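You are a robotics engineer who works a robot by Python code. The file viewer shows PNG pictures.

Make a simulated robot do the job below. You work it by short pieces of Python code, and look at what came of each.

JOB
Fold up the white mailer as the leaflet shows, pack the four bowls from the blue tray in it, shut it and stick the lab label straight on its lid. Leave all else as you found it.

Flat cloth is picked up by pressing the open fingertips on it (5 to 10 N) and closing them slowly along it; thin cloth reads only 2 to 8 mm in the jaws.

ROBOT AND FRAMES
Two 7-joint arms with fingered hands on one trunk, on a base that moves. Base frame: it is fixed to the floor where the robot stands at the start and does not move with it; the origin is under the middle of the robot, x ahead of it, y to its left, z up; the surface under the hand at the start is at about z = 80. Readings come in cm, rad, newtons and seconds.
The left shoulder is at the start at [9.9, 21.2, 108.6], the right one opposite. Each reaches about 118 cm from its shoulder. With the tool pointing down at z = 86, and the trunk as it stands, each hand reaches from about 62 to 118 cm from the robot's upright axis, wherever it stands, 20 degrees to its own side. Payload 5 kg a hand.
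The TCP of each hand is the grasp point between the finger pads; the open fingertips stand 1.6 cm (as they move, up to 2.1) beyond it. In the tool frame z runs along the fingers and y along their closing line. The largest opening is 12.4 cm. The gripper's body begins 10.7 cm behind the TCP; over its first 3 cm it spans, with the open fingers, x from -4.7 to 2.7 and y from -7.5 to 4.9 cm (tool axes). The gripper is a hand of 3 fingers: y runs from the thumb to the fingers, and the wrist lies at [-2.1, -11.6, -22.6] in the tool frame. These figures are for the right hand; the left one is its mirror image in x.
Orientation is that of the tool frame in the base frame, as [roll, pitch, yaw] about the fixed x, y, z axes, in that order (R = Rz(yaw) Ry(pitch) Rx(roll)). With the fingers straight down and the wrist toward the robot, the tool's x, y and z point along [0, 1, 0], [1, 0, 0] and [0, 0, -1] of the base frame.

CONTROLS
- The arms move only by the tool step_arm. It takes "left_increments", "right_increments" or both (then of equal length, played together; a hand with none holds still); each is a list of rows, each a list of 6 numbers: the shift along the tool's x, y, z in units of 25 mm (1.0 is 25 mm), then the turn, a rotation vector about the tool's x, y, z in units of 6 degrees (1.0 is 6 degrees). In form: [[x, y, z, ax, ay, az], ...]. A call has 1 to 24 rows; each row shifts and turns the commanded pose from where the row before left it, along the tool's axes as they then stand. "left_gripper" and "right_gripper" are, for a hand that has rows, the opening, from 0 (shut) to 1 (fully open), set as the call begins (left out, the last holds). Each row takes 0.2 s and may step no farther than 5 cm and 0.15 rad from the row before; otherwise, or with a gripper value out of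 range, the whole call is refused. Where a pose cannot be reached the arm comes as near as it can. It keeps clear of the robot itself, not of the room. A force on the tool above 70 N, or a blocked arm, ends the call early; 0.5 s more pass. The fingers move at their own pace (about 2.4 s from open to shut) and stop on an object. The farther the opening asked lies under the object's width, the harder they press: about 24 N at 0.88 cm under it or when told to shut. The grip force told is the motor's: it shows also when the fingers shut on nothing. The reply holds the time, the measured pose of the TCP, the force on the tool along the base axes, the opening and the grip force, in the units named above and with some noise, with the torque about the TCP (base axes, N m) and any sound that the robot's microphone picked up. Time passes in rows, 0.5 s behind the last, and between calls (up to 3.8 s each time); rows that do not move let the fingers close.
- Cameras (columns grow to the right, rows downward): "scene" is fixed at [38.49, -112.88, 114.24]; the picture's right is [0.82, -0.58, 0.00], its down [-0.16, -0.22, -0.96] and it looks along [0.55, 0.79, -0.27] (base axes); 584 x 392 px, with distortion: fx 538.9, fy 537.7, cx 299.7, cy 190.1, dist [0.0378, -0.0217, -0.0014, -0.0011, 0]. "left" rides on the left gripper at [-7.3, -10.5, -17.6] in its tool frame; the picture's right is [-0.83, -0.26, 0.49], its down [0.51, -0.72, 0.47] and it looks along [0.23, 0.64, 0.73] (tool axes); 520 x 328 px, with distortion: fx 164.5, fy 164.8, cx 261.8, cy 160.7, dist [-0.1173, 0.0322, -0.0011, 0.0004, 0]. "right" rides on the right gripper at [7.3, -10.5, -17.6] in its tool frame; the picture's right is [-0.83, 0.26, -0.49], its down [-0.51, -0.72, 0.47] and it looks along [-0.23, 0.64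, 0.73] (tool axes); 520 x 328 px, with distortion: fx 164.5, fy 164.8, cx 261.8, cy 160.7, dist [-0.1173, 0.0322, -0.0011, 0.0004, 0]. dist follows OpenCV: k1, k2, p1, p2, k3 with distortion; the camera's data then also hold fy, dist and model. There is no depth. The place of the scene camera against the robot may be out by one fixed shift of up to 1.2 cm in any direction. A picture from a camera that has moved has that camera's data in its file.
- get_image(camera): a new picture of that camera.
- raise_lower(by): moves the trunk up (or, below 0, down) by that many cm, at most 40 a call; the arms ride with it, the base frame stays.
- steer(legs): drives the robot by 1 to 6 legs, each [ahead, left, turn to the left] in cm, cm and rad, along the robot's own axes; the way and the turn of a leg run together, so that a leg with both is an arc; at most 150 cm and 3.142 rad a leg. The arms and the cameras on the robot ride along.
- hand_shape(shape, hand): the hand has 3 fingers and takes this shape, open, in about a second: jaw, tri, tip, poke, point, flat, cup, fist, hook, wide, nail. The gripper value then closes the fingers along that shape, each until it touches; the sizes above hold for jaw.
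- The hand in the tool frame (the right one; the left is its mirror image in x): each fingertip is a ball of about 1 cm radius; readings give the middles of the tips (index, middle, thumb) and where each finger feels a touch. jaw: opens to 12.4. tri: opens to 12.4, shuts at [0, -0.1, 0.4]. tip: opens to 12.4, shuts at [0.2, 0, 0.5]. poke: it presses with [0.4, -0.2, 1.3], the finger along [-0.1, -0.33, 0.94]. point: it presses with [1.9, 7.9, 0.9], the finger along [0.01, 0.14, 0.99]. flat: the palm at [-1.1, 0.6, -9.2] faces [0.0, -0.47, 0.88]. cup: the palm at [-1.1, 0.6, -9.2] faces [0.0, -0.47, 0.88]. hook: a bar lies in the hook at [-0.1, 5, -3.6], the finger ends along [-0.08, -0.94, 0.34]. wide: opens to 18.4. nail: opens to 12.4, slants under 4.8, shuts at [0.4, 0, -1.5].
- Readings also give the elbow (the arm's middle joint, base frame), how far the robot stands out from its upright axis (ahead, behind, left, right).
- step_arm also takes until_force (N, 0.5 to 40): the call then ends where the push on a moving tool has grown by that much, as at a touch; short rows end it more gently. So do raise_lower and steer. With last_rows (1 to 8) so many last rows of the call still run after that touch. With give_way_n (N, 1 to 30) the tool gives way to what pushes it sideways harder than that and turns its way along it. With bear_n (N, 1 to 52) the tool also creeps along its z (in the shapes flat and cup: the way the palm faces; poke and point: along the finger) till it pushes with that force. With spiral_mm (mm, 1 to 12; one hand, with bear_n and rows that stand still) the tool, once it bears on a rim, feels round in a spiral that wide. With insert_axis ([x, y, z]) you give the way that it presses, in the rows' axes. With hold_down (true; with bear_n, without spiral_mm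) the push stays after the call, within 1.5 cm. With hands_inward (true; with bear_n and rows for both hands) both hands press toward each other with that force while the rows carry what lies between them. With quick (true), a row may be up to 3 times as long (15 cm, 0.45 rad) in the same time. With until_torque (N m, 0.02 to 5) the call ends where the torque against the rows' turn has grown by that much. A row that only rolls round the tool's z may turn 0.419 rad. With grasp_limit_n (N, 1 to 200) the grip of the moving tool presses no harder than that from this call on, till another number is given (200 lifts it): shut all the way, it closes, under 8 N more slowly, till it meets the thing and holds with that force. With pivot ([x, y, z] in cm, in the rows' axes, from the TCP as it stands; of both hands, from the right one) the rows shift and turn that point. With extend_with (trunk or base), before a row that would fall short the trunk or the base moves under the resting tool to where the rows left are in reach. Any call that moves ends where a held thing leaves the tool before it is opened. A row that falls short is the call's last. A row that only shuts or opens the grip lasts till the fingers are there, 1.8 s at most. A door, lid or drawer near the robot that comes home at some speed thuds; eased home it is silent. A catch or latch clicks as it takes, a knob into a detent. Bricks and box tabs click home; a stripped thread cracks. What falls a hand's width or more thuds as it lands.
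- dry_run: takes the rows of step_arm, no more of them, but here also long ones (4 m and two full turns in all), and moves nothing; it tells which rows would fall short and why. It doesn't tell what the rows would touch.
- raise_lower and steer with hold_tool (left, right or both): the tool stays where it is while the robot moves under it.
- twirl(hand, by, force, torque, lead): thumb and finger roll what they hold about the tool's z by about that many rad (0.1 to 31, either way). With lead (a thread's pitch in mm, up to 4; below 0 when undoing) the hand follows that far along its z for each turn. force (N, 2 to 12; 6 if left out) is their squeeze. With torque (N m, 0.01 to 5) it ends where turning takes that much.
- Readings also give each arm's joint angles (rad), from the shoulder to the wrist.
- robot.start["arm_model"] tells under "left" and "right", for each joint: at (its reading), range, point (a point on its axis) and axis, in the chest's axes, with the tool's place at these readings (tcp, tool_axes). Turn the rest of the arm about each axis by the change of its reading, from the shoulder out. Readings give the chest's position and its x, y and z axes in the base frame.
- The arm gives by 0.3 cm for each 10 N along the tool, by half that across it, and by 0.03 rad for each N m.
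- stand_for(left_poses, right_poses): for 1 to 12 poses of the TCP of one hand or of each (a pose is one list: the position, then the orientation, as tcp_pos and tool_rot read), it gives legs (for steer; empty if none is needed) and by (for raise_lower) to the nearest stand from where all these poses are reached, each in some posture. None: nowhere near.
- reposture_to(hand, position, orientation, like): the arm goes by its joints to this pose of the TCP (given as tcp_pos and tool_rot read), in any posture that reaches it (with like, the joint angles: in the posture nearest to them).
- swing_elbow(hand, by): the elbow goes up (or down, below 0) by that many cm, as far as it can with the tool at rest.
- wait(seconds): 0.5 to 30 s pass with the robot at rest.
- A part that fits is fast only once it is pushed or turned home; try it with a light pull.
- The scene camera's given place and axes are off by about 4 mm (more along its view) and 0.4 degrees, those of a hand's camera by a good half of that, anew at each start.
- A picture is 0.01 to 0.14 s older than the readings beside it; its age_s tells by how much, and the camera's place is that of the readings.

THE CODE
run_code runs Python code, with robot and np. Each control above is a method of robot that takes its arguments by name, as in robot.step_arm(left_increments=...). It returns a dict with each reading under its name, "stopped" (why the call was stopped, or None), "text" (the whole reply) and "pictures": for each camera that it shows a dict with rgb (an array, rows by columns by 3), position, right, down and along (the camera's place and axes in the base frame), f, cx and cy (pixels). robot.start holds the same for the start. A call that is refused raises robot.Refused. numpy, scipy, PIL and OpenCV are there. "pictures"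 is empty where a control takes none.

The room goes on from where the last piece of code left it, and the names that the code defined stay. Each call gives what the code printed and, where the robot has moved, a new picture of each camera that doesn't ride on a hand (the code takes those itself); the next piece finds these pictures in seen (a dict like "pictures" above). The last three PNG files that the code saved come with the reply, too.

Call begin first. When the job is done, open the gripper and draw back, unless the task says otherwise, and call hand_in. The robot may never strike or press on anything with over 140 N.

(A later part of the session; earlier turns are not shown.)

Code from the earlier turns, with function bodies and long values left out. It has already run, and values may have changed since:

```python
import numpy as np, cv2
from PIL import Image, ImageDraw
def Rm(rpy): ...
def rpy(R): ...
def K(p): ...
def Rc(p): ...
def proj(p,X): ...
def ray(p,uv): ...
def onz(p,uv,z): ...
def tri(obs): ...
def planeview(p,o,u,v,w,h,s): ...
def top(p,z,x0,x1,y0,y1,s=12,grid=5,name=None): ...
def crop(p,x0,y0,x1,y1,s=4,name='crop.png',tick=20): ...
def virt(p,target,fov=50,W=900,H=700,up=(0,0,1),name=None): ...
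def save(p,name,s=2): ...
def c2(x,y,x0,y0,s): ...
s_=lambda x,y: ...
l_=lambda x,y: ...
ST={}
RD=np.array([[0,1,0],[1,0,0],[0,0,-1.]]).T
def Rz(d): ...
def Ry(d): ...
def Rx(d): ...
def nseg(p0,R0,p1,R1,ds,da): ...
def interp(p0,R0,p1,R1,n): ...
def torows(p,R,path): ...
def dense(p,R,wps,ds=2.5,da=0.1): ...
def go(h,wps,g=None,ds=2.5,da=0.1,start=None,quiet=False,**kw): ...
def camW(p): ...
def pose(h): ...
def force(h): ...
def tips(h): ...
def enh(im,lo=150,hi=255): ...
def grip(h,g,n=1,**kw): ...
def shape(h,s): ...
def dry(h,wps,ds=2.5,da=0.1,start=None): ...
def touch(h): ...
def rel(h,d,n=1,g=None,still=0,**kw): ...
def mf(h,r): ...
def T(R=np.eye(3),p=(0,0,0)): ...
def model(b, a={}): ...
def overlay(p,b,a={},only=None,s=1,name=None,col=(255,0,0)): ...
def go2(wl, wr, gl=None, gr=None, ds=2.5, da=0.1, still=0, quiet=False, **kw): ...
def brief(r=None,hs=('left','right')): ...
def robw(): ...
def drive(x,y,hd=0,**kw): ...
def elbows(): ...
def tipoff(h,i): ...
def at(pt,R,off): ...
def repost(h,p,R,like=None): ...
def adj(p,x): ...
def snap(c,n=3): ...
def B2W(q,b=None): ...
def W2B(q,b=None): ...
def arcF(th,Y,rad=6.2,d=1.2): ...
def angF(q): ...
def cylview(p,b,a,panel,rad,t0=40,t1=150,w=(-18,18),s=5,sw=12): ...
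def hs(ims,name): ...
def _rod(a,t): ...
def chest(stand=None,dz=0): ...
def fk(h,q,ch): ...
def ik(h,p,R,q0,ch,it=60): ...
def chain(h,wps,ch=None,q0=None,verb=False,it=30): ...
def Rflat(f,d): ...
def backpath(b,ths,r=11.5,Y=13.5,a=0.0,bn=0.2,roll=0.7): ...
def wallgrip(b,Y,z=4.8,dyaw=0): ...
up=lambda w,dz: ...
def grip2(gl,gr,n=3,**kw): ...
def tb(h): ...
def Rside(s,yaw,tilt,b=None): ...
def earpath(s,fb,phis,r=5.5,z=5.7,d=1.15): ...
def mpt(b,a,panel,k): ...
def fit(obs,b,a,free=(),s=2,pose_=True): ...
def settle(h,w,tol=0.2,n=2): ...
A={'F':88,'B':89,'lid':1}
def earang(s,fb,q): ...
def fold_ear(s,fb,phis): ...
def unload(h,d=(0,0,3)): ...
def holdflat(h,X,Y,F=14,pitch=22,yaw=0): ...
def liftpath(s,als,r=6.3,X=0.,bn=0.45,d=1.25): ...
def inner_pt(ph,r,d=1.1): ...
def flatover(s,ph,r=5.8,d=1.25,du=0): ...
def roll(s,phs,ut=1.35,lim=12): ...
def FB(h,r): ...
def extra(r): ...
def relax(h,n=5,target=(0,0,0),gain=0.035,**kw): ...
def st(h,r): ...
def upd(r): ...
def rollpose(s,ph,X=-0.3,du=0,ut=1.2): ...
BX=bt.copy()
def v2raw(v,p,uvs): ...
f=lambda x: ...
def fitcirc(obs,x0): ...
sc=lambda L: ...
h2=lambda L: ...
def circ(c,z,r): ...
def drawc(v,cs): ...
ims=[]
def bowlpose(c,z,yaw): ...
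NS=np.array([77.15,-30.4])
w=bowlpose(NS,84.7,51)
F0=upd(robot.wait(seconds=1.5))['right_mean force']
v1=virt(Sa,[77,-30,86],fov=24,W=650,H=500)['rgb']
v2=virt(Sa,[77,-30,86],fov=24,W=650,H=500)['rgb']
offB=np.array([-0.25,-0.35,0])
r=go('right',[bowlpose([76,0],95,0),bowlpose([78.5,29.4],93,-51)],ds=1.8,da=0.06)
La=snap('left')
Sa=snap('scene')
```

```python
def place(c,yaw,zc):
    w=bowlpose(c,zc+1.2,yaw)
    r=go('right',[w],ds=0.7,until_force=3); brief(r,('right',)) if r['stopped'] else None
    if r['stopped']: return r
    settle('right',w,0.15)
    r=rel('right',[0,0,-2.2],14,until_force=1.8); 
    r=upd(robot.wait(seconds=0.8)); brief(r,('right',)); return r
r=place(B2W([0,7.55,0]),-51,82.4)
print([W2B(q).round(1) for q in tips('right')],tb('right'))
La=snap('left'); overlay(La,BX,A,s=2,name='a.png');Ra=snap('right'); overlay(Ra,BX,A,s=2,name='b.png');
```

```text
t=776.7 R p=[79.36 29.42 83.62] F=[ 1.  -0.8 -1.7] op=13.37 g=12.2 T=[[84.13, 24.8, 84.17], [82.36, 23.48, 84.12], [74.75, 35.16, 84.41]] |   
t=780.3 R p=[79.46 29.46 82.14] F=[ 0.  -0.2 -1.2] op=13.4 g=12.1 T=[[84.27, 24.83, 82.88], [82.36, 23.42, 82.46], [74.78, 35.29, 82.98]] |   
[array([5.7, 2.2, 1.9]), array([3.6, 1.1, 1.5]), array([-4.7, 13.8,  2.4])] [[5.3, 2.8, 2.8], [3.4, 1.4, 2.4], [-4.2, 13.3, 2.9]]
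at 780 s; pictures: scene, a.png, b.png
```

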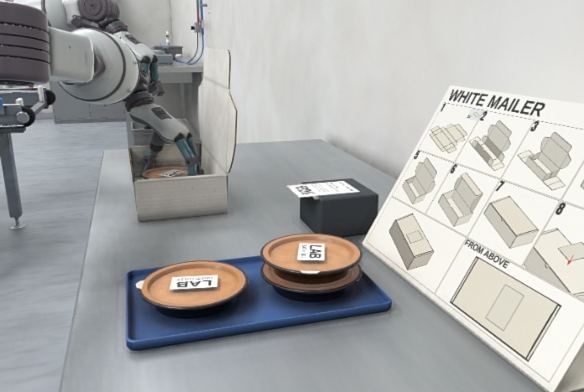

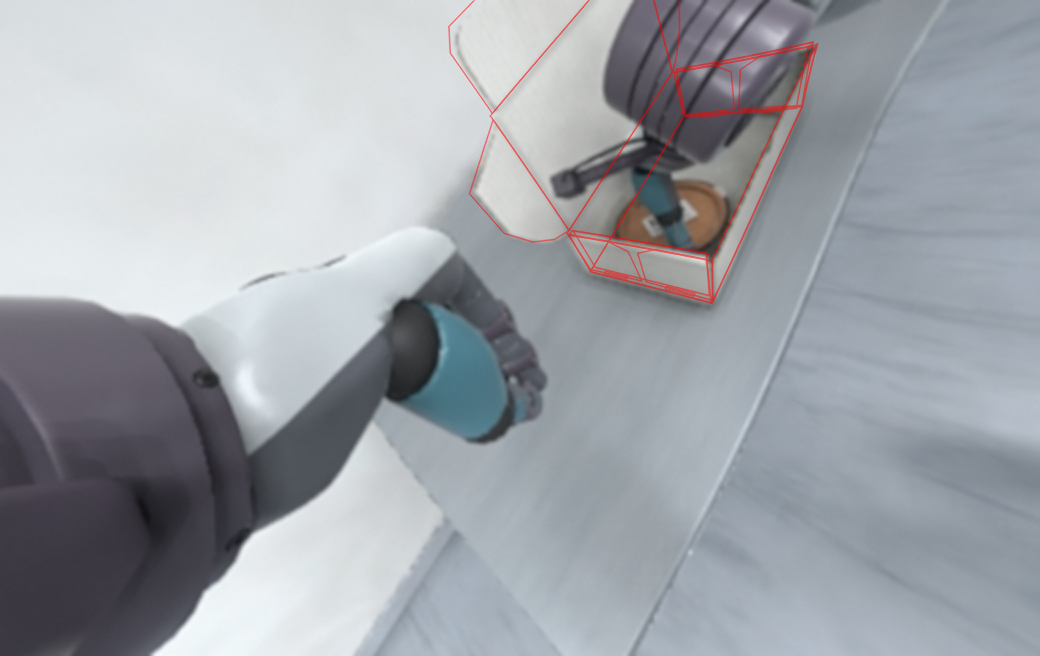

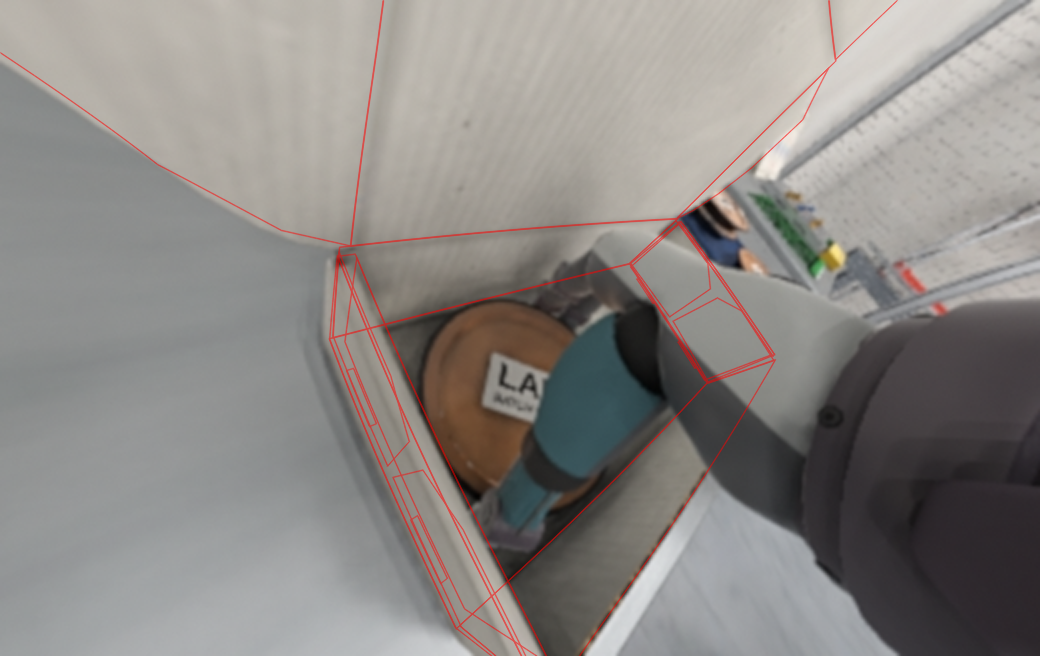

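```python
def release():
    for i in range(4):
        r=rel('right',[0,0,-.12],1,still=3)
        if mf('right',r)[2]>-0.5: break
    print('F',mf('right',r))
    r=grip('right',0.825,4); brief(r,('right',))
    r=rel('right',[0,0,3],8,until_force=3); brief(r,('right',))
    if r['stopped']: return r
    r=rel('right',[0,0,95-pose('right')[0][2]],8,until_force=4); brief(r,('right',)); return r
r=release()
Ra=snap('right'); La=snap('left')
hs([top(Ra,83.1,68,90,8,42,20,2),top(La,83.1,68,90,8,42,20,2)],'a.png')
```

```text
F [-0.5 -0.1  0.6]
t=783.4 R p=[79.45 29.47 82.11] F=[-0.  -0.1  0.2] op=15.21 g=0.1  |   
t=785.5 R p=[79.33 29.41 85.04] F=[ 0.3 -0.1 -0.7] op=15.21 g=0.0  |   
t=790.0 R p=[79.42 29.51 94.89] F=[-0.2  0.4  1.1] op=15.22 g=0.1  |
at 790 s; pictures: scene, a.png
```

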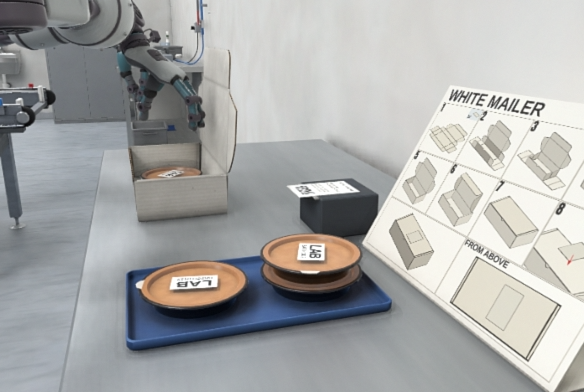

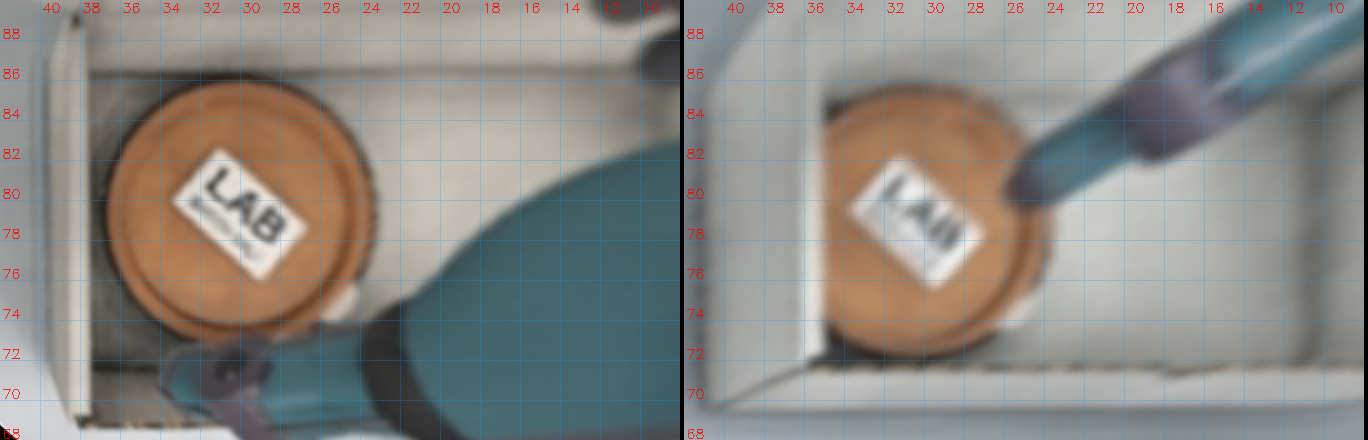

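```python
P1=B2W([0,7.55,0])
r=go('right',[bowlpose([75,0],97,0),(np.array([79,-42,97.]),Rz(20)@RD)],g=0.87,ds=3.5)
settle('right',(np.array([79,-42,97.]),Rz(20)@RD)); Ra=snap('right')
hs([top(Ra,82.9,66,104,-42,-18,20,2),top(Ra,85.5,66,104,-42,-18,20,2)],'a.png')
```

```text
t=794.9 R p=[ 79.13 -42.11  96.85] F=[-0.4 -0.7 -0.8] op=15.71 g=0.1  |
at 795 s; pictures: scene, a.png
```

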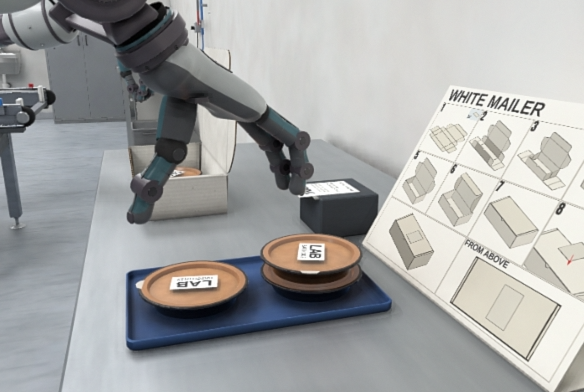

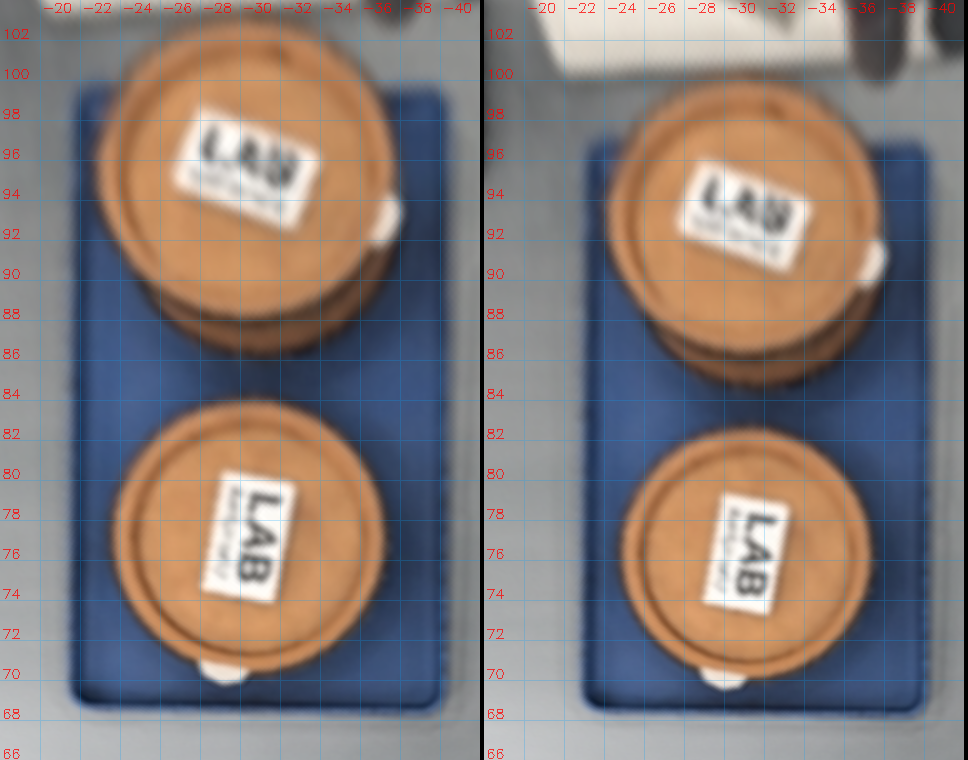

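```python
def pick(c,z,yaw=51):
    w=at([c[0],c[1],z],Rz(yaw)@RD,np.array([-0.25,-0.2,0]))
    r=go('right',[up(w,94-z),up(w,4.5)],g=0.87,quiet=True); settle('right',up(w,3.5),0.15)
    r=go('right',[w],ds=0.6,until_force=3,quiet=True)
    if r['stopped']: return False
    settle('right',w,0.15)
    r=grip('right',0.6,6,grasp_limit_n=9); brief(r,('right',))
    r=rel('right',[0,0,1.5],5,still=3,g=0.6,grasp_limit_n=12); brief(r,('right',)); print(ST.get('right_touch'),ST['right_fingertips'])
    return mf('right',r)[2]<-1.7 and ST['right_opening']>13
ok=pick([77.2,-30.4],82.1); print(ok)
if ok:
    r=go('right',[bowlpose(NS,94,51)],ds=1.2,quiet=True)
    r=go('right',[bowlpose([76,0],95,0),bowlpose([78.5,29.4],93,-51)],ds=1.8,da=0.06,quiet=True)
    settle('right',bowlpose(P1,92,-51)); 
    r=go('right',[bowlpose(P1,87,-51)],ds=0.8,until_force=3); settle('right',bowlpose(P1,86.5,-51),0.12); brief(None,('right',))
Ra=snap('right'); La=snap('left')
hs([top(Ra,pose('right')[0][2]+0.8,68,90,18,42,24,2),top(La,pose('right')[0][2]+0.8,68,90,18,42,24,2)],'a.png')
```

```text
t=801.9 R p=[ 77.11 -30.1   82.14] F=[-0.3 -0.1  0.9] op=13.33 g=9.1 T=[[80.64, -24.5, 82.98], None, [72.35, -35.89, 82.85]] |   
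t=803.6 R p=[ 77.29 -30.19  83.6 ] F=[ 0.5 -0.1 -1.9] op=13.23 g=11.5 T=[[80.85, -24.69, 83.44], [82.4, -26.09, 83.65], [72.62, -36.0, 84.29]] |   
[[0.7, 6.51, 0.15], [-1.38, 6.4, -0.06], [-0.03, -7.46, -0.68]] [[0.89, 7.28, 0.32], [-1.59, 7.05, 0.46], [-0.06, -8.29, -0.33]]
True
t=816.2 R p=[79.38 29.53 91.93] F=[-0.1 -0.1  0.5] op=11.11 g=9.7  |  STOP:stopped in row 2 (right hand): the held thing left the tool; the commanded pose is now the measured one 
t=818.9 R p=[79.35 29.7  87.  ] F=[0.  1.9 0.8] op=10.85 g=0.1 T=[None, None, [74.96, 33.9, 87.16]] |   
t=820.8 R p=[79.5  29.31 86.49] F=[-0.6 -0.1  0.6] op=11.22 g=0.0  |
at 821 s; pictures: scene, a.png
```

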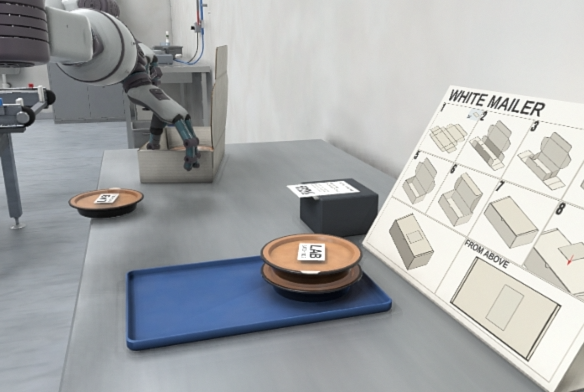

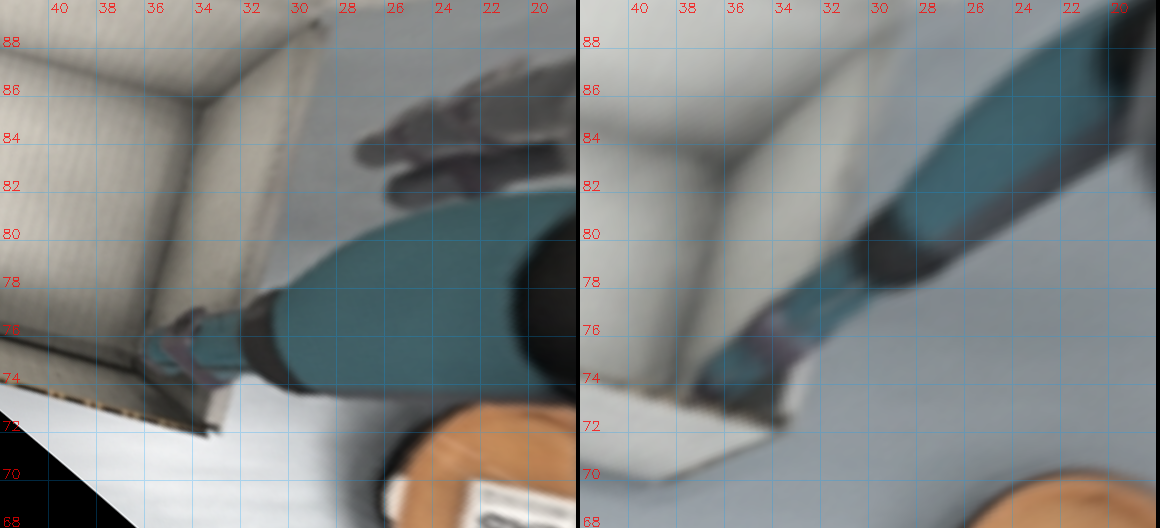

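```python
Sa=snap('scene',5); La=snap('left',4); Ra=snap('right',4)
save(La,'a.png'); save(Ra,'b.png'); virt(Sa,[72,25,85],fov=26,W=1100,H=750,name='c.png'); brief(None)
```

```text
t=820.8 L p=[73.97 57.92 97.99] F=[ 1.3 -0.8 -0.4] op=0.0 g=11.8  | R p=[79.5  29.31 86.49] F=[-0.6 -0.1  0.6] op=11.22 g=0.0  |
at 821 s; pictures: a.png, b.png, c.png
```

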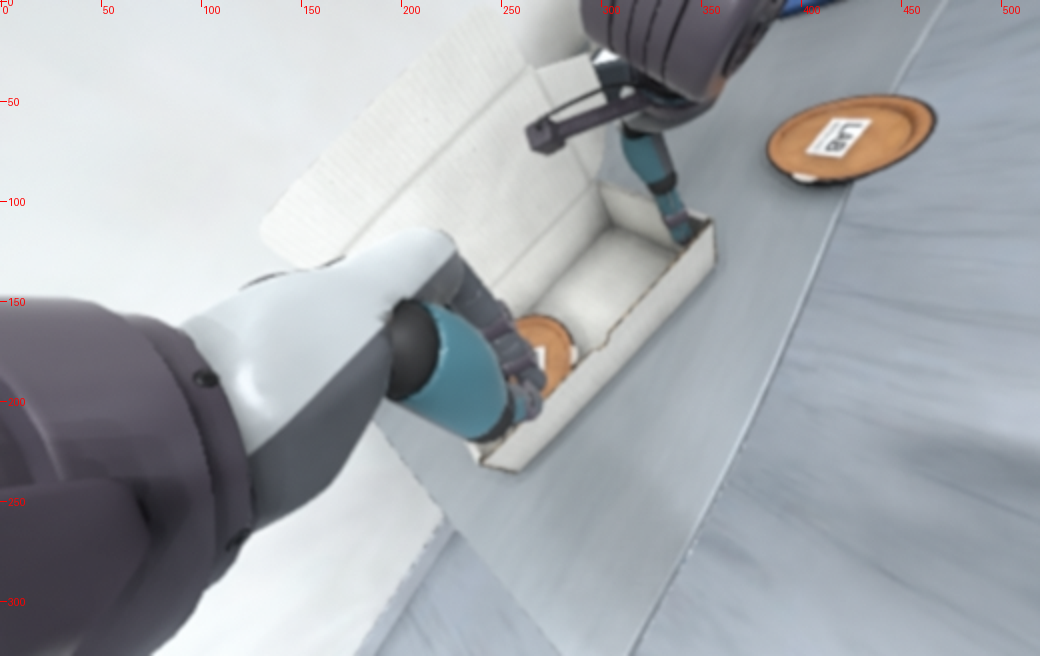

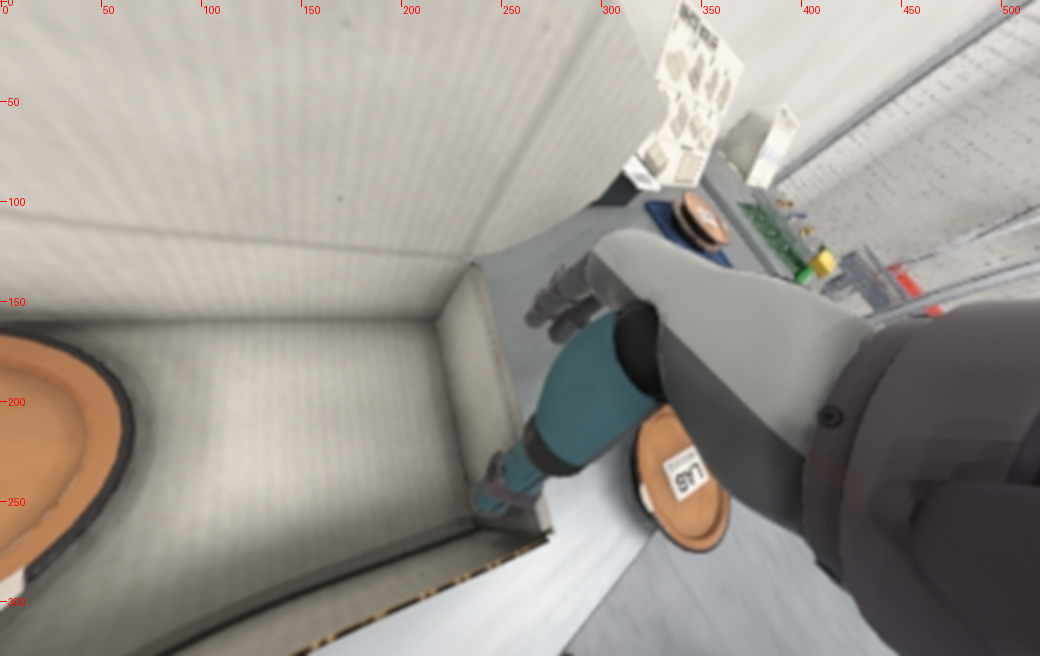

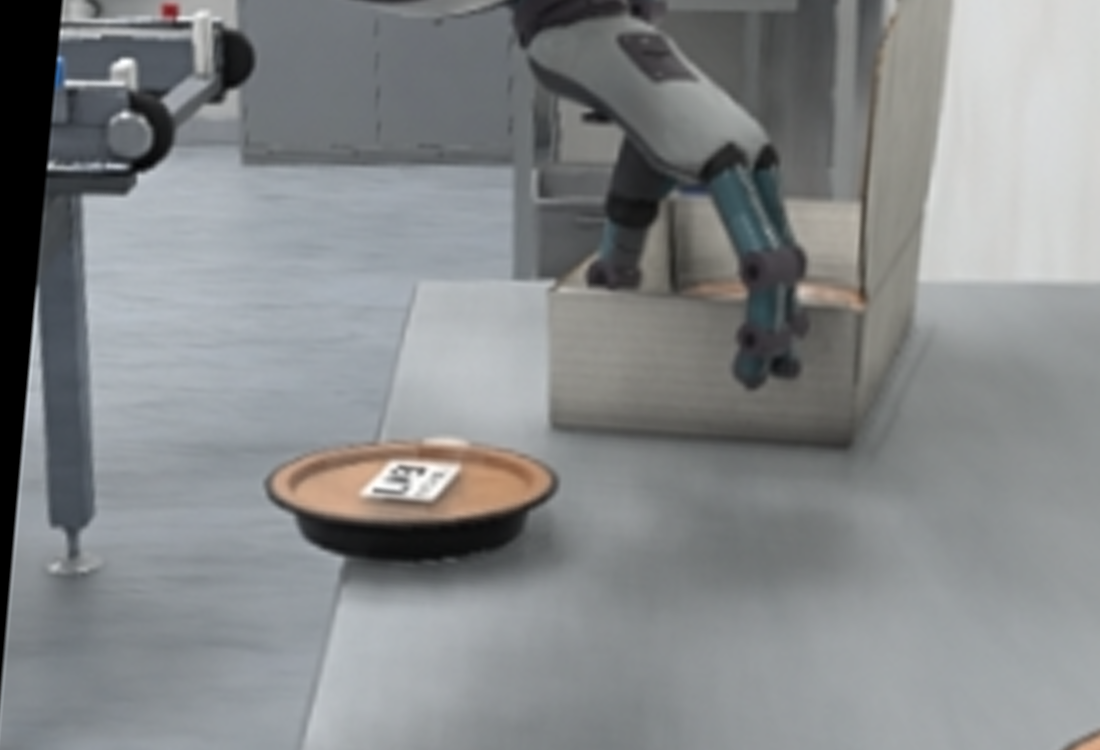

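```python
r=rel('right',[0,0,11],8,until_force=4); brief(r,('right',))
r=go('right',[([74,8,98],Rz(10)@RD)],g=0.87); settle('right',(np.array([74,8,98.]),Rz(10)@RD))
Ra=snap('right',5); La=snap('left',4); Sa=snap('scene',4)
hs([top(Ra,82.6,54,76,8,30,20,2),top(La,82.6,54,76,8,30,20,2),top(Sa,82.6,54,76,8,30,20,2)],'a.png')
hs([top(Ra,88,66,102,24,70,14,2),top(La,88,66,102,24,70,14,2)],'b.png'); save(Ra,'c.png')
```

```text
t=825.7 R p=[79.05 29.38 97.36] F=[0.3 0.1 0.1] op=11.13 g=0.1  |   
t=829.1 R p=[74.2   8.12 97.91] F=[0.1 0.1 0. ] op=15.98 g=0.0  |
at 831 s; pictures: scene, a.png, b.png, c.png
```

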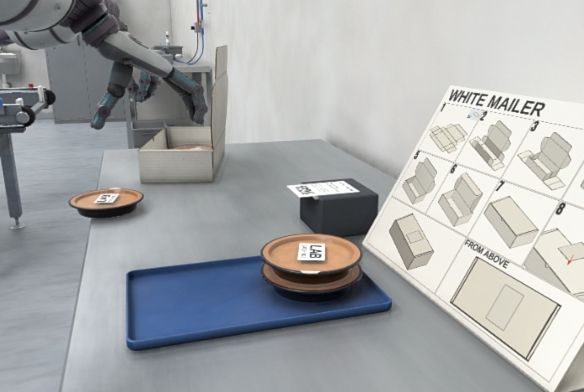

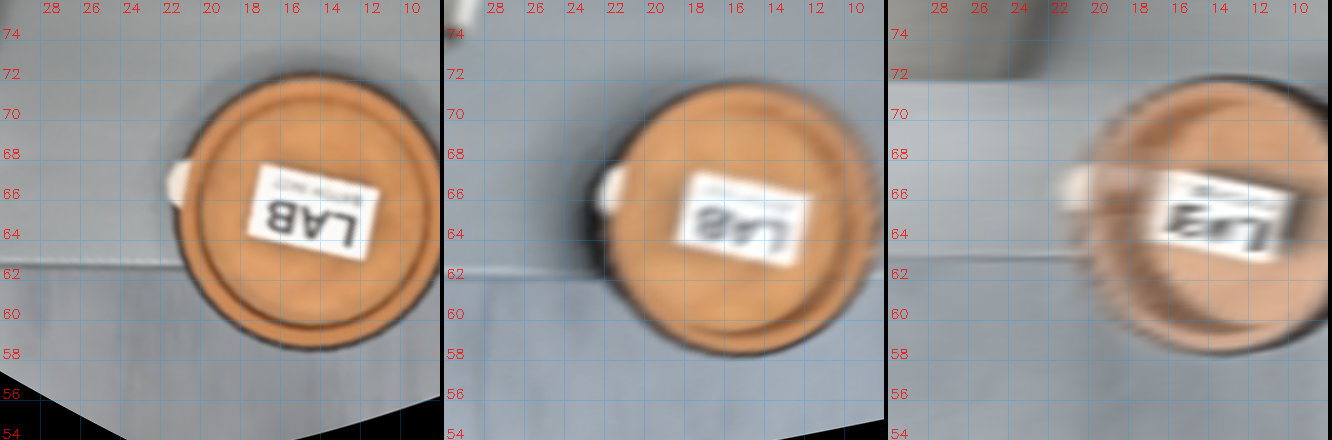

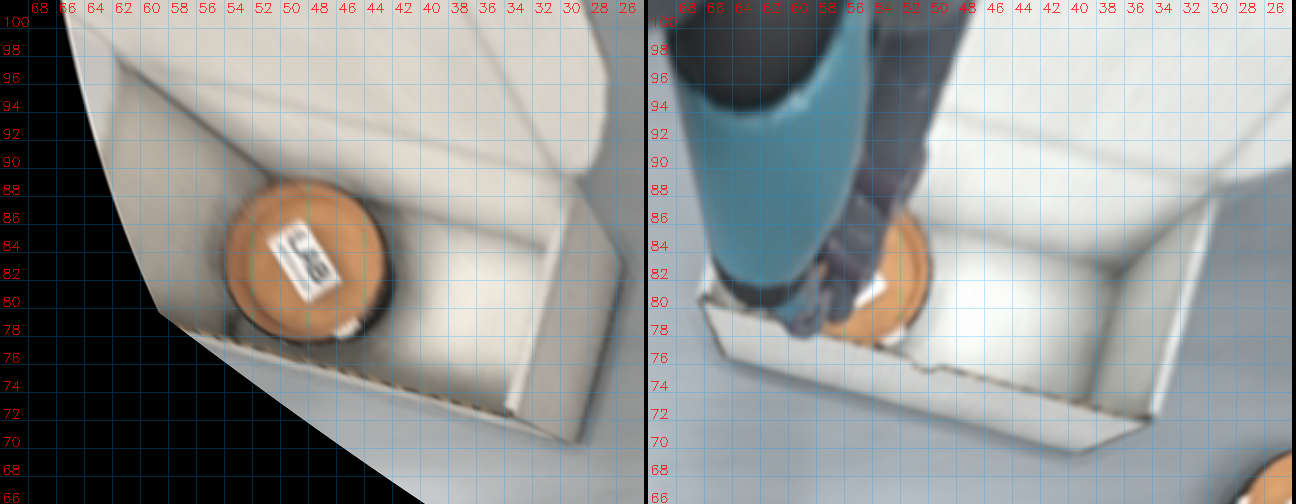

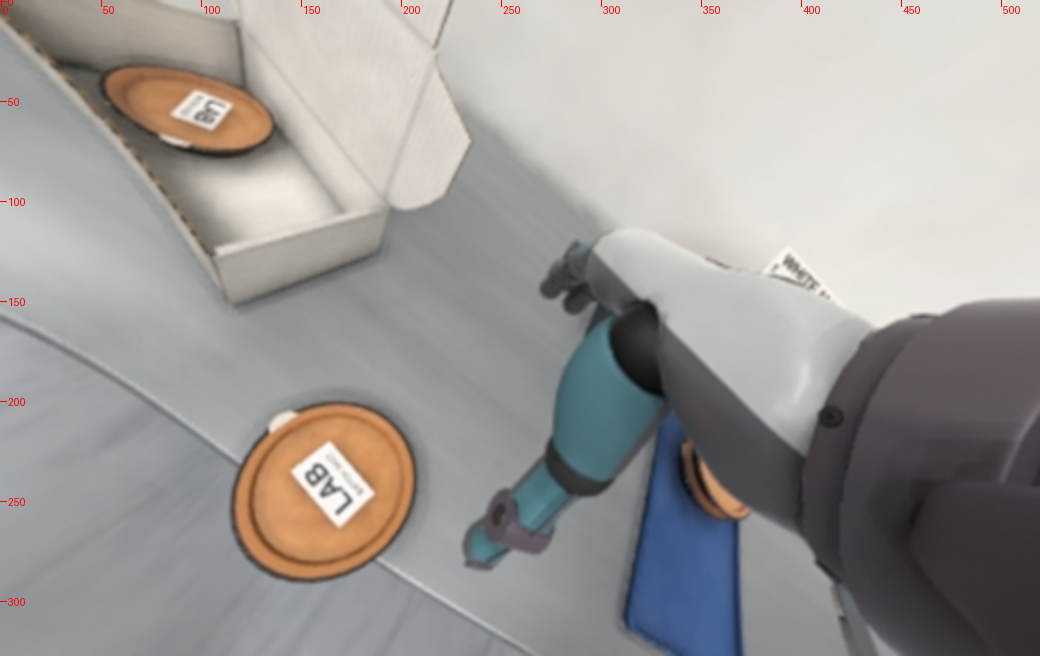

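```python
def gl(r=None): print(' z',round(pose('right')[0][2],2),'op',ST['right_opening'],'g',ST['right_grasp_force'],'F',mf('right',r) if r else '','Tq',ST['right_wrist_torque'],'touch',ST.get('right_touch'),'tips',ST['right_fingertips'])
w=at([65.4,14.5,81.8],Rz(30)@RD,np.array([-0.4,-0.25,0]))
r=go('right',[up(w,10),up(w,4.5)],g=0.86,quiet=True); settle('right',up(w,3.5),0.15)
r=go('right',[w],ds=0.5,until_force=3); 
if not r['stopped']: settle('right',w,0.15)
r=grip('right',0.6,6,grasp_limit_n=9); gl(r)
r=grip('right',0.6,6,grasp_limit_n=18); gl(r)
r=upd(robot.wait(seconds=1.5)); gl(r)
Sa=snap('scene'); virt(Sa,[65,14,84],fov=14,name='a.png');
```

```text
t=835.8 R p=[65.35 15.06 81.79] F=[ 0.1  0.9 -0.8] op=15.89 g=0.1  |   
 z 81.94 op 13.84 g 4.9 F [-0.3  0.2  1.8] Tq [0.06, -0.11, 0.0] touch [[0.68, 6.04, -0.65], None, [-0.07, -7.78, -0.81]] tips [[0.81, 7.14, 0.26], [-1.49, 7.32, 0.48], [0.04, -8.69, -0.59]]
 z 81.95 op 13.83 g 6.3 F [-0.3  0.   2.8] Tq [0.03, -0.12, -0.01] touch [[0.88, 5.97, -0.57], None, [-0.11, -7.83, -0.67]] tips [[0.81, 7.14, 0.26], [-1.49, 7.32, 0.48], [-0.02, -8.6, -0.58]]
 z 81.95 op 13.94 g 6.7 F [0.4 0.4 3.3] Tq [0.07, -0.2, -0.01] touch [[0.87, 5.89, -0.58], None, [-0.17, -7.77, -0.72]] tips [[0.81, 7.19, 0.44], [-1.49, 7.32, 0.48], [0.02, -8.65, -0.73]]
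at 841 s; pictures: scene, a.png
```

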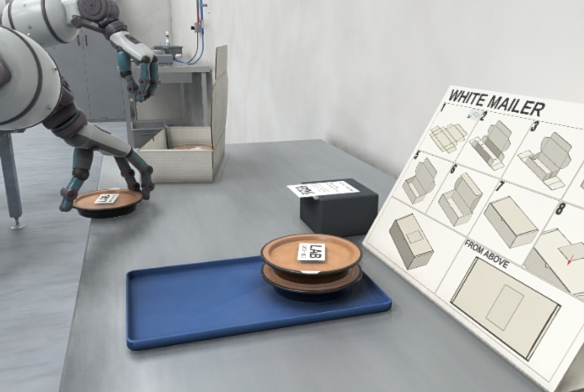

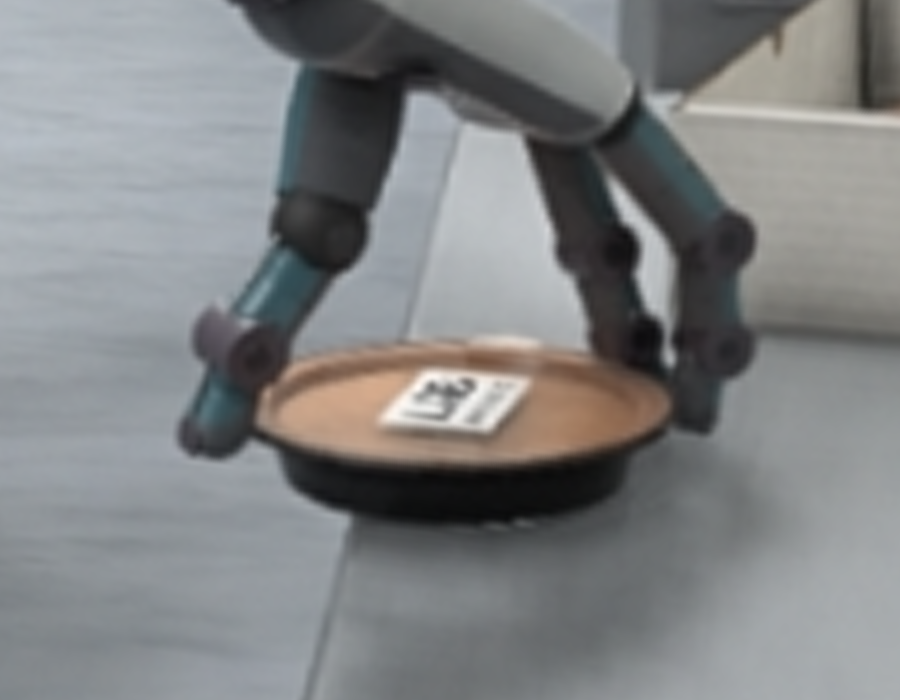

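```python
r=grip('right',0.87,3); gl(r)
p,R=pose('right'); c=p+R@np.array([-0.4,-0.9,0]); print(c)
w=at([c[0],c[1],81.75],Rz(30)@RD,np.array([-0.55,0.3,0]))
r=go('right',[w,w],ds=0.4,until_force=3); settle('right',w,0.12); gl(r)
r=grip('right',0.0,6,grasp_limit_n=18); gl(r)
r=upd(robot.wait(seconds=1.5)); gl(r)
Sa=snap('scene'); virt(Sa,[65,14,84],fov=14,name='a.png');
```

```text
z 81.76 op 16.04 g 0.1 F [-0.   0.   1.1] Tq [-0.04, -0.03, 0.0] touch None tips [[0.82, 9.0, -0.93], [-1.52, 8.87, -0.72], [-0.2, -9.05, -0.94]]
[64.86 14.35 81.76]
t=844.3 R p=[64.15 14.64 81.71] F=[-0.8 -0.2  0. ] op=16.08 g=0.1  |   
 z 81.69 op 16.08 g 0.1 F [-0.8 -0.2  0. ] Tq [-0.01, -0.03, -0.03] touch None tips [[0.82, 9.02, -0.87], [-1.52, 8.87, -0.72], [-0.15, -9.02, -0.91]]
 z 81.77 op 13.3 g 17.9 F [-0.2 -0.2  0.6] Tq [0.02, 0.15, 0.02] touch [[0.8, 6.94, -0.73], [-1.52, 7.09, -0.61], [0.03, -6.84, -0.73]] tips [[0.91, 7.52, 0.02], [-1.59, 7.41, 0.36], [0.1, -7.57, 0.02]]
 z 81.76 op 13.28 g 17.8 F [-0.8 -0.5  2.2] Tq [-0.01, 0.13, 0.0] touch [[0.79, 6.93, -0.84], [-1.55, 7.15, -0.62], [-0.01, -6.79, -0.76]] tips [[0.91, 7.52, 0.02], [-1.59, 7.41, 0.36], [0.01, -7.58, 0.02]]
at 849 s; pictures: scene, a.png
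```

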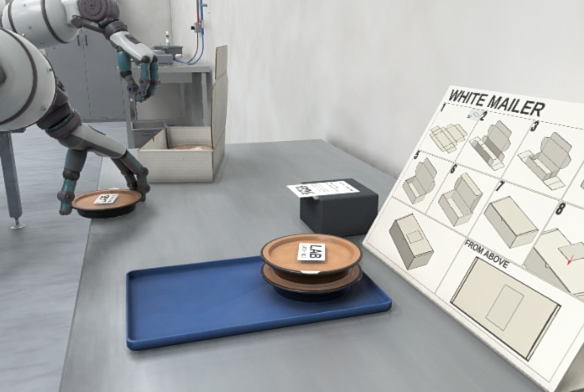

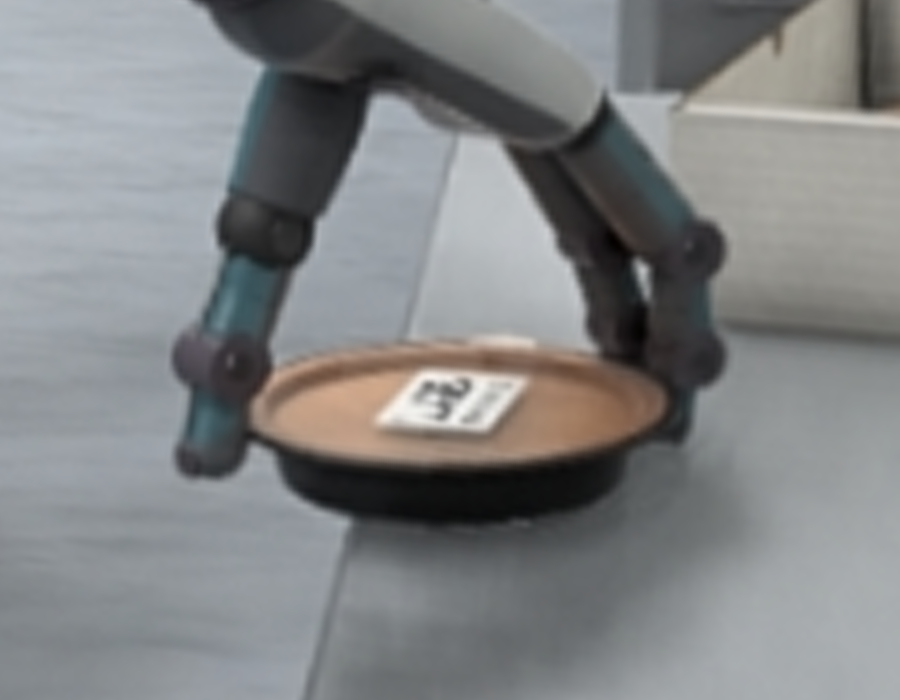

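```python
r=rel('right',[0,0,1.2],5,still=3); gl(r)
r=rel('right',[7,0,0],8,still=3); gl(r)
r=upd(robot.wait(seconds=6)); gl(r)
Sa=snap('scene'); virt(Sa,[71,14,85],fov=14,name='a.png');
BX,A=fit([(La,(717,262),'base',0),(La,(521,470),'base',3),(La,(713,217),'F',2),(La,(481,463),'F',1),(Ra,(233,305),'base',0),(Ra,(378,252),'base',1),(Ra,(390,203),'B',1),(Ra,(241,22),'B',2)],np.array([84.9,47.6,-14.7]),A)
```

```text
z 83.0 op 13.28 g 18.0 F [-0.3  0.2 -2.2] Tq [0.05, 0.02, 0.0] touch [[0.75, 7.0, -0.86], [-1.38, 7.19, -0.68], [0.03, -6.68, -0.58]] tips [[0.89, 7.69, -0.03], [-1.48, 7.45, 0.41], [-0.04, -7.5, -0.04]]
 z 82.97 op 13.21 g 18.2 F [ 0.3 -0.3 -2.6] Tq [0.04, 0.0, 0.03] touch [[0.8, 6.94, -0.74], [-1.41, 7.08, -0.58], [-0.05, -6.8, -0.62]] tips [[0.89, 7.69, -0.03], [-1.48, 7.45, 0.41], [-0.02, -7.62, 0.0]]
 z 82.96 op 13.26 g 17.6 F [ 0.1  0.1 -2.3] Tq [-0.02, -0.01, -0.03] touch [[0.78, 6.88, -0.8], [-1.46, 7.14, -0.54], [-0.02, -6.65, -0.6]] tips [[0.89, 7.69, -0.03], [-1.48, 7.45, 0.41], [-0.02, -7.62, 0.0]]
fit [ 84.93  47.47 -14.93] {} res [-1.7, -0.9, -1.3, -1.0, -0.9, -0.2, 0.7, -1.9, -0.7, 0.4, -1.4, 0.3, -0.7, 1.7, -1.9, -0.1]
at 859 s; pictures: scene, a.png
```

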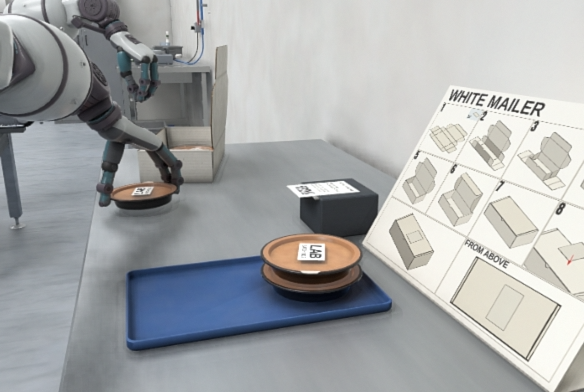

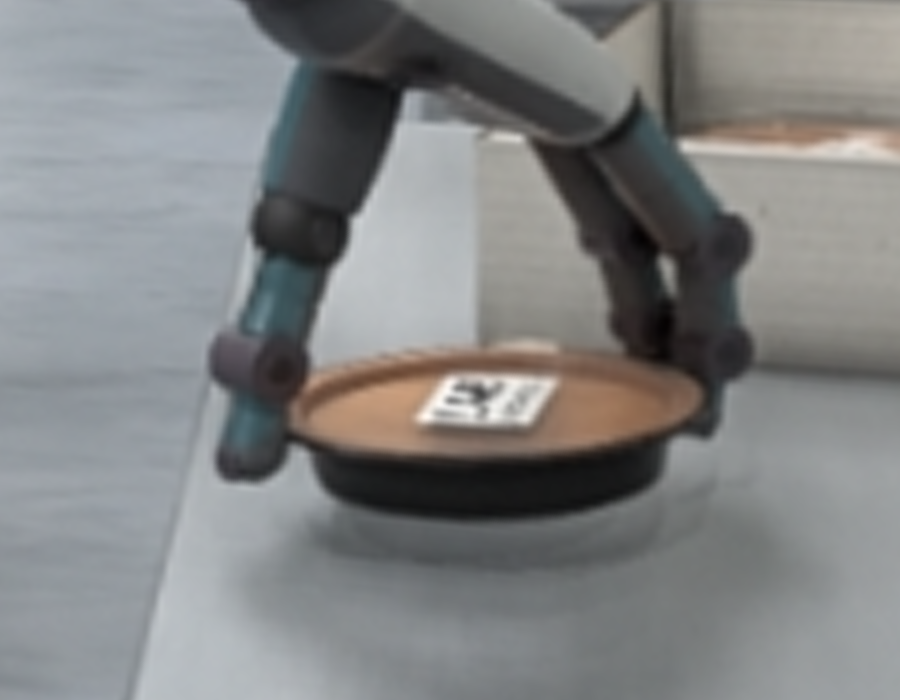

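```python
def topB(p,z,s=22,name=None,X=(-12,12),Y=(-20,20)):
    Z=Rz(BX[2]); im=planeview(p,B2W([X[1],Y[1],z]),Z@[0,-1,0],Z@[-1,0,0],Y[1]-Y[0],X[1]-X[0],s).copy(); ov=im.copy()
    for x in range(X[0],X[1],2):
        r_=int((X[1]-x)*s); cv2.line(ov,(0,r_),(im.shape[1],r_),(0,160,255),1); cv2.putText(im,str(x),(2,r_-2),0,0.4,(255,0,0),1)
    for y in range(Y[0],Y[1],2):
        c_=int((Y[1]-y)*s); cv2.line(ov,(c_,0),(c_,im.shape[0]),(0,160,255),1); cv2.putText(im,str(y),(c_+2,12),0,0.4,(255,0,0),1)
    im=cv2.addWeighted(im,.75,ov,.25,0)
    if name: Image.fromarray(im).save(name)
    return im
r=go('left',[(B2W([-6,24,20]),Rz(-40)@RD)]); settle('left',(B2W([-6,24,20]),Rz(-40)@RD))
La=snap('left',4)
Image.fromarray(np.vstack([topB(La,2.7),topB(La,7.8)])).save('a.png')
offB=np.array([-0.4,0.17,0])
print(chain('right',[bowlpose(B2W([0,-7.6,0]),z,36) for z in(93,82)],verb=True))
```

```text
t=860.8 L p=[ 85.58  72.16 100.1 ] F=[ 0.6 -0.5 -0.8] op=0.0 g=12.3  |   
[ 1.98  0.06 -1.36  1.26  1.02 -1.16  0.58] 0.0 0.46 elb [ 54.  -7. 110.] wr [ 74.  32. 116.]
[ 1.83  0.05 -1.37  1.22  0.89 -1.07  0.57] 0.0 0.45 elb [ 52.  -7. 103.] wr [ 74.  32. 105.]
(np.float64(0.0), np.float64(0.45))
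at 862 s; pictures: scene, a.png
```

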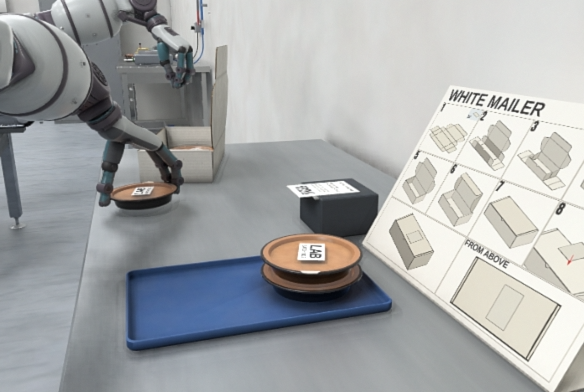

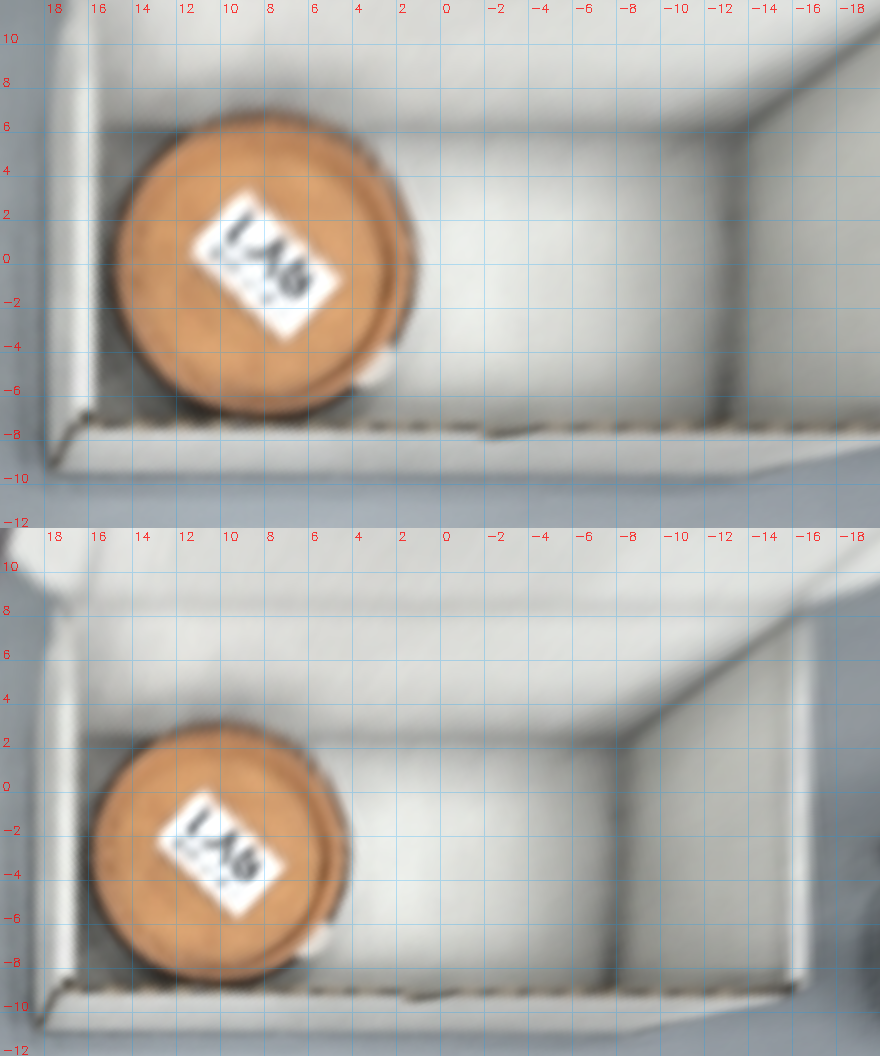

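```python
def held():
    t=ST.get('right_touch'); return bool(t) and all(t) and max(q[2] for q in t)<-0.2 and ST['right_grasp_force']>10
def carry(wps,ds=1.5):
    for w in wps:
        r=go('right',[w,w],ds=ds,da=0.06,quiet=True)
        print('  ',pose('right')[0],mf('right',r),ST['right_grasp_force'],[q and q[2] for q in ST.get('right_touch',[])])
        if r['stopped'] or not held(): print('NOT HELD WELL',r['stopped']); return False
    return True
P2=B2W([0.1,-7.55,0]); yw=BX[2]+51
ok=carry([bowlpose([72,15],88,30),bowlpose([73,20],92.5,33),bowlpose([78,31],92.5,yw),bowlpose(P2,92.3,yw)])
if ok:
    settle('right',bowlpose(P2,91.5,yw),0.15)
    r=place(P2,yw,82.0)
print([W2B(q).round(1) for q in tips('right')],tb('right'))
La=snap('left'); topB(La,2.7,name='a.png');
```

```text
[71.77 15.24 88.11] [ 0.5  0.8 -1.9] 17.7 [-0.84, -0.6, -0.59]
   [72.63 20.26 92.39] [ 0.4  0.8 -2.6] 18.6 [-0.87, -0.62, -0.5]
   [77.72 31.2  92.47] [ 0.   0.6 -3.4] 18.0 [-0.81, -0.63, -0.53]
   [82.65 40.35 92.3 ] [-0.1 -0.6 -1.9] 17.6 [-0.79, -0.59, -0.5]
t=874.3 R p=[82.63 40.46 83.25] F=[-0.1  0.5 -1.8] op=13.28 g=17.9 T=[[87.72, 45.14, 83.95], [89.21, 43.53, 83.82], [77.24, 36.33, 83.79]] |   
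t=877.2 R p=[82.58 40.38 82.32] F=[-0.2 -0.3 -1.2] op=13.23 g=18.0 T=[[87.74, 45.01, 83.06], [89.2, 43.52, 82.84], [77.11, 36.39, 82.8]] |   
[array([ 3.8, -1.1,  2.1]), array([ 5.3, -2.6,  1.7]), array([ -5.3, -13.3,   2.3])] [[3.3, -1.7, 3.0], [5.1, -2.7, 2.7], [-4.7, -12.7, 2.7]]
at 877 s; pictures: scene, a.png
```

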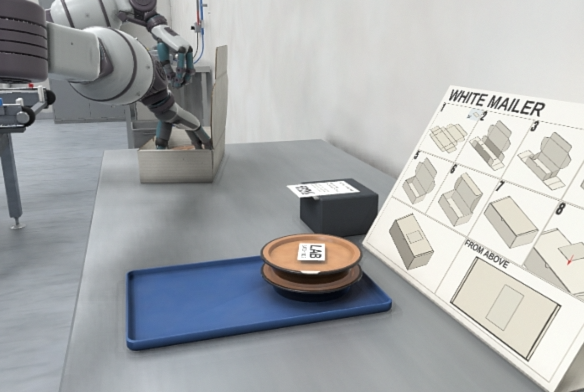

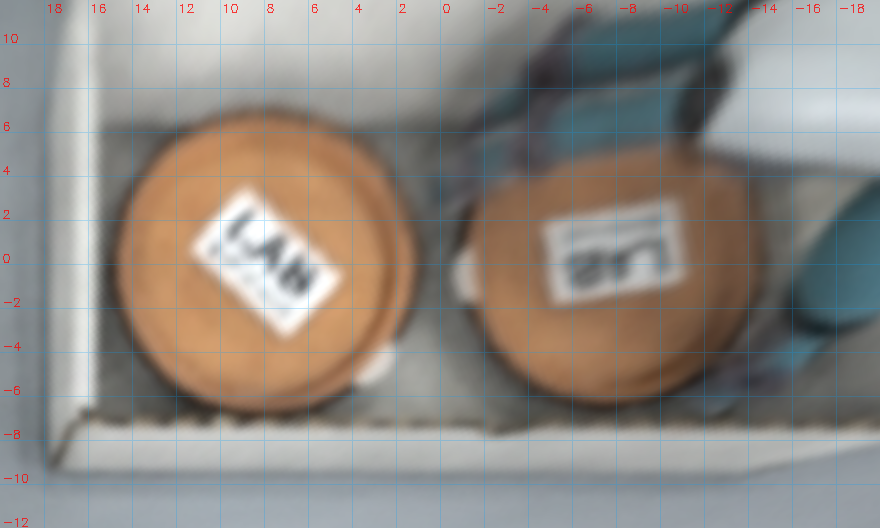

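```python
r=rel('right',Rz(BX[2])@[0,0.3,0],2,still=1)
r=release()
r=go('right',[(B2W([-10,-14,17]),Rz(BX[2]+5)@RD)],g=0.3); shape('right','jaw')
Ra=snap('right',4); La=snap('left',4)
Image.fromarray(np.vstack([topB(La,2.7),topB(Ra,2.7)])).save('a.png')
```

```text
F [ 0.2 -0.3  1. ]
t=880.6 R p=[82.65 40.71 82.15] F=[ 0.2 -0.1  0.2] op=15.28 g=0.1  |   
t=882.7 R p=[82.74 40.81 85.13] F=[-0.3 -0.6 -0.3] op=15.28 g=0.1  |   
t=887.2 R p=[82.58 40.65 94.95] F=[-0.  -0.6  0.5] op=15.28 g=0.1  |   
t=889.4 R p=[71.69 36.61 97.02] F=[-0.3  1.  -1.2] op=5.61 g=0.0  |
at 890 s; pictures: scene, a.png
```

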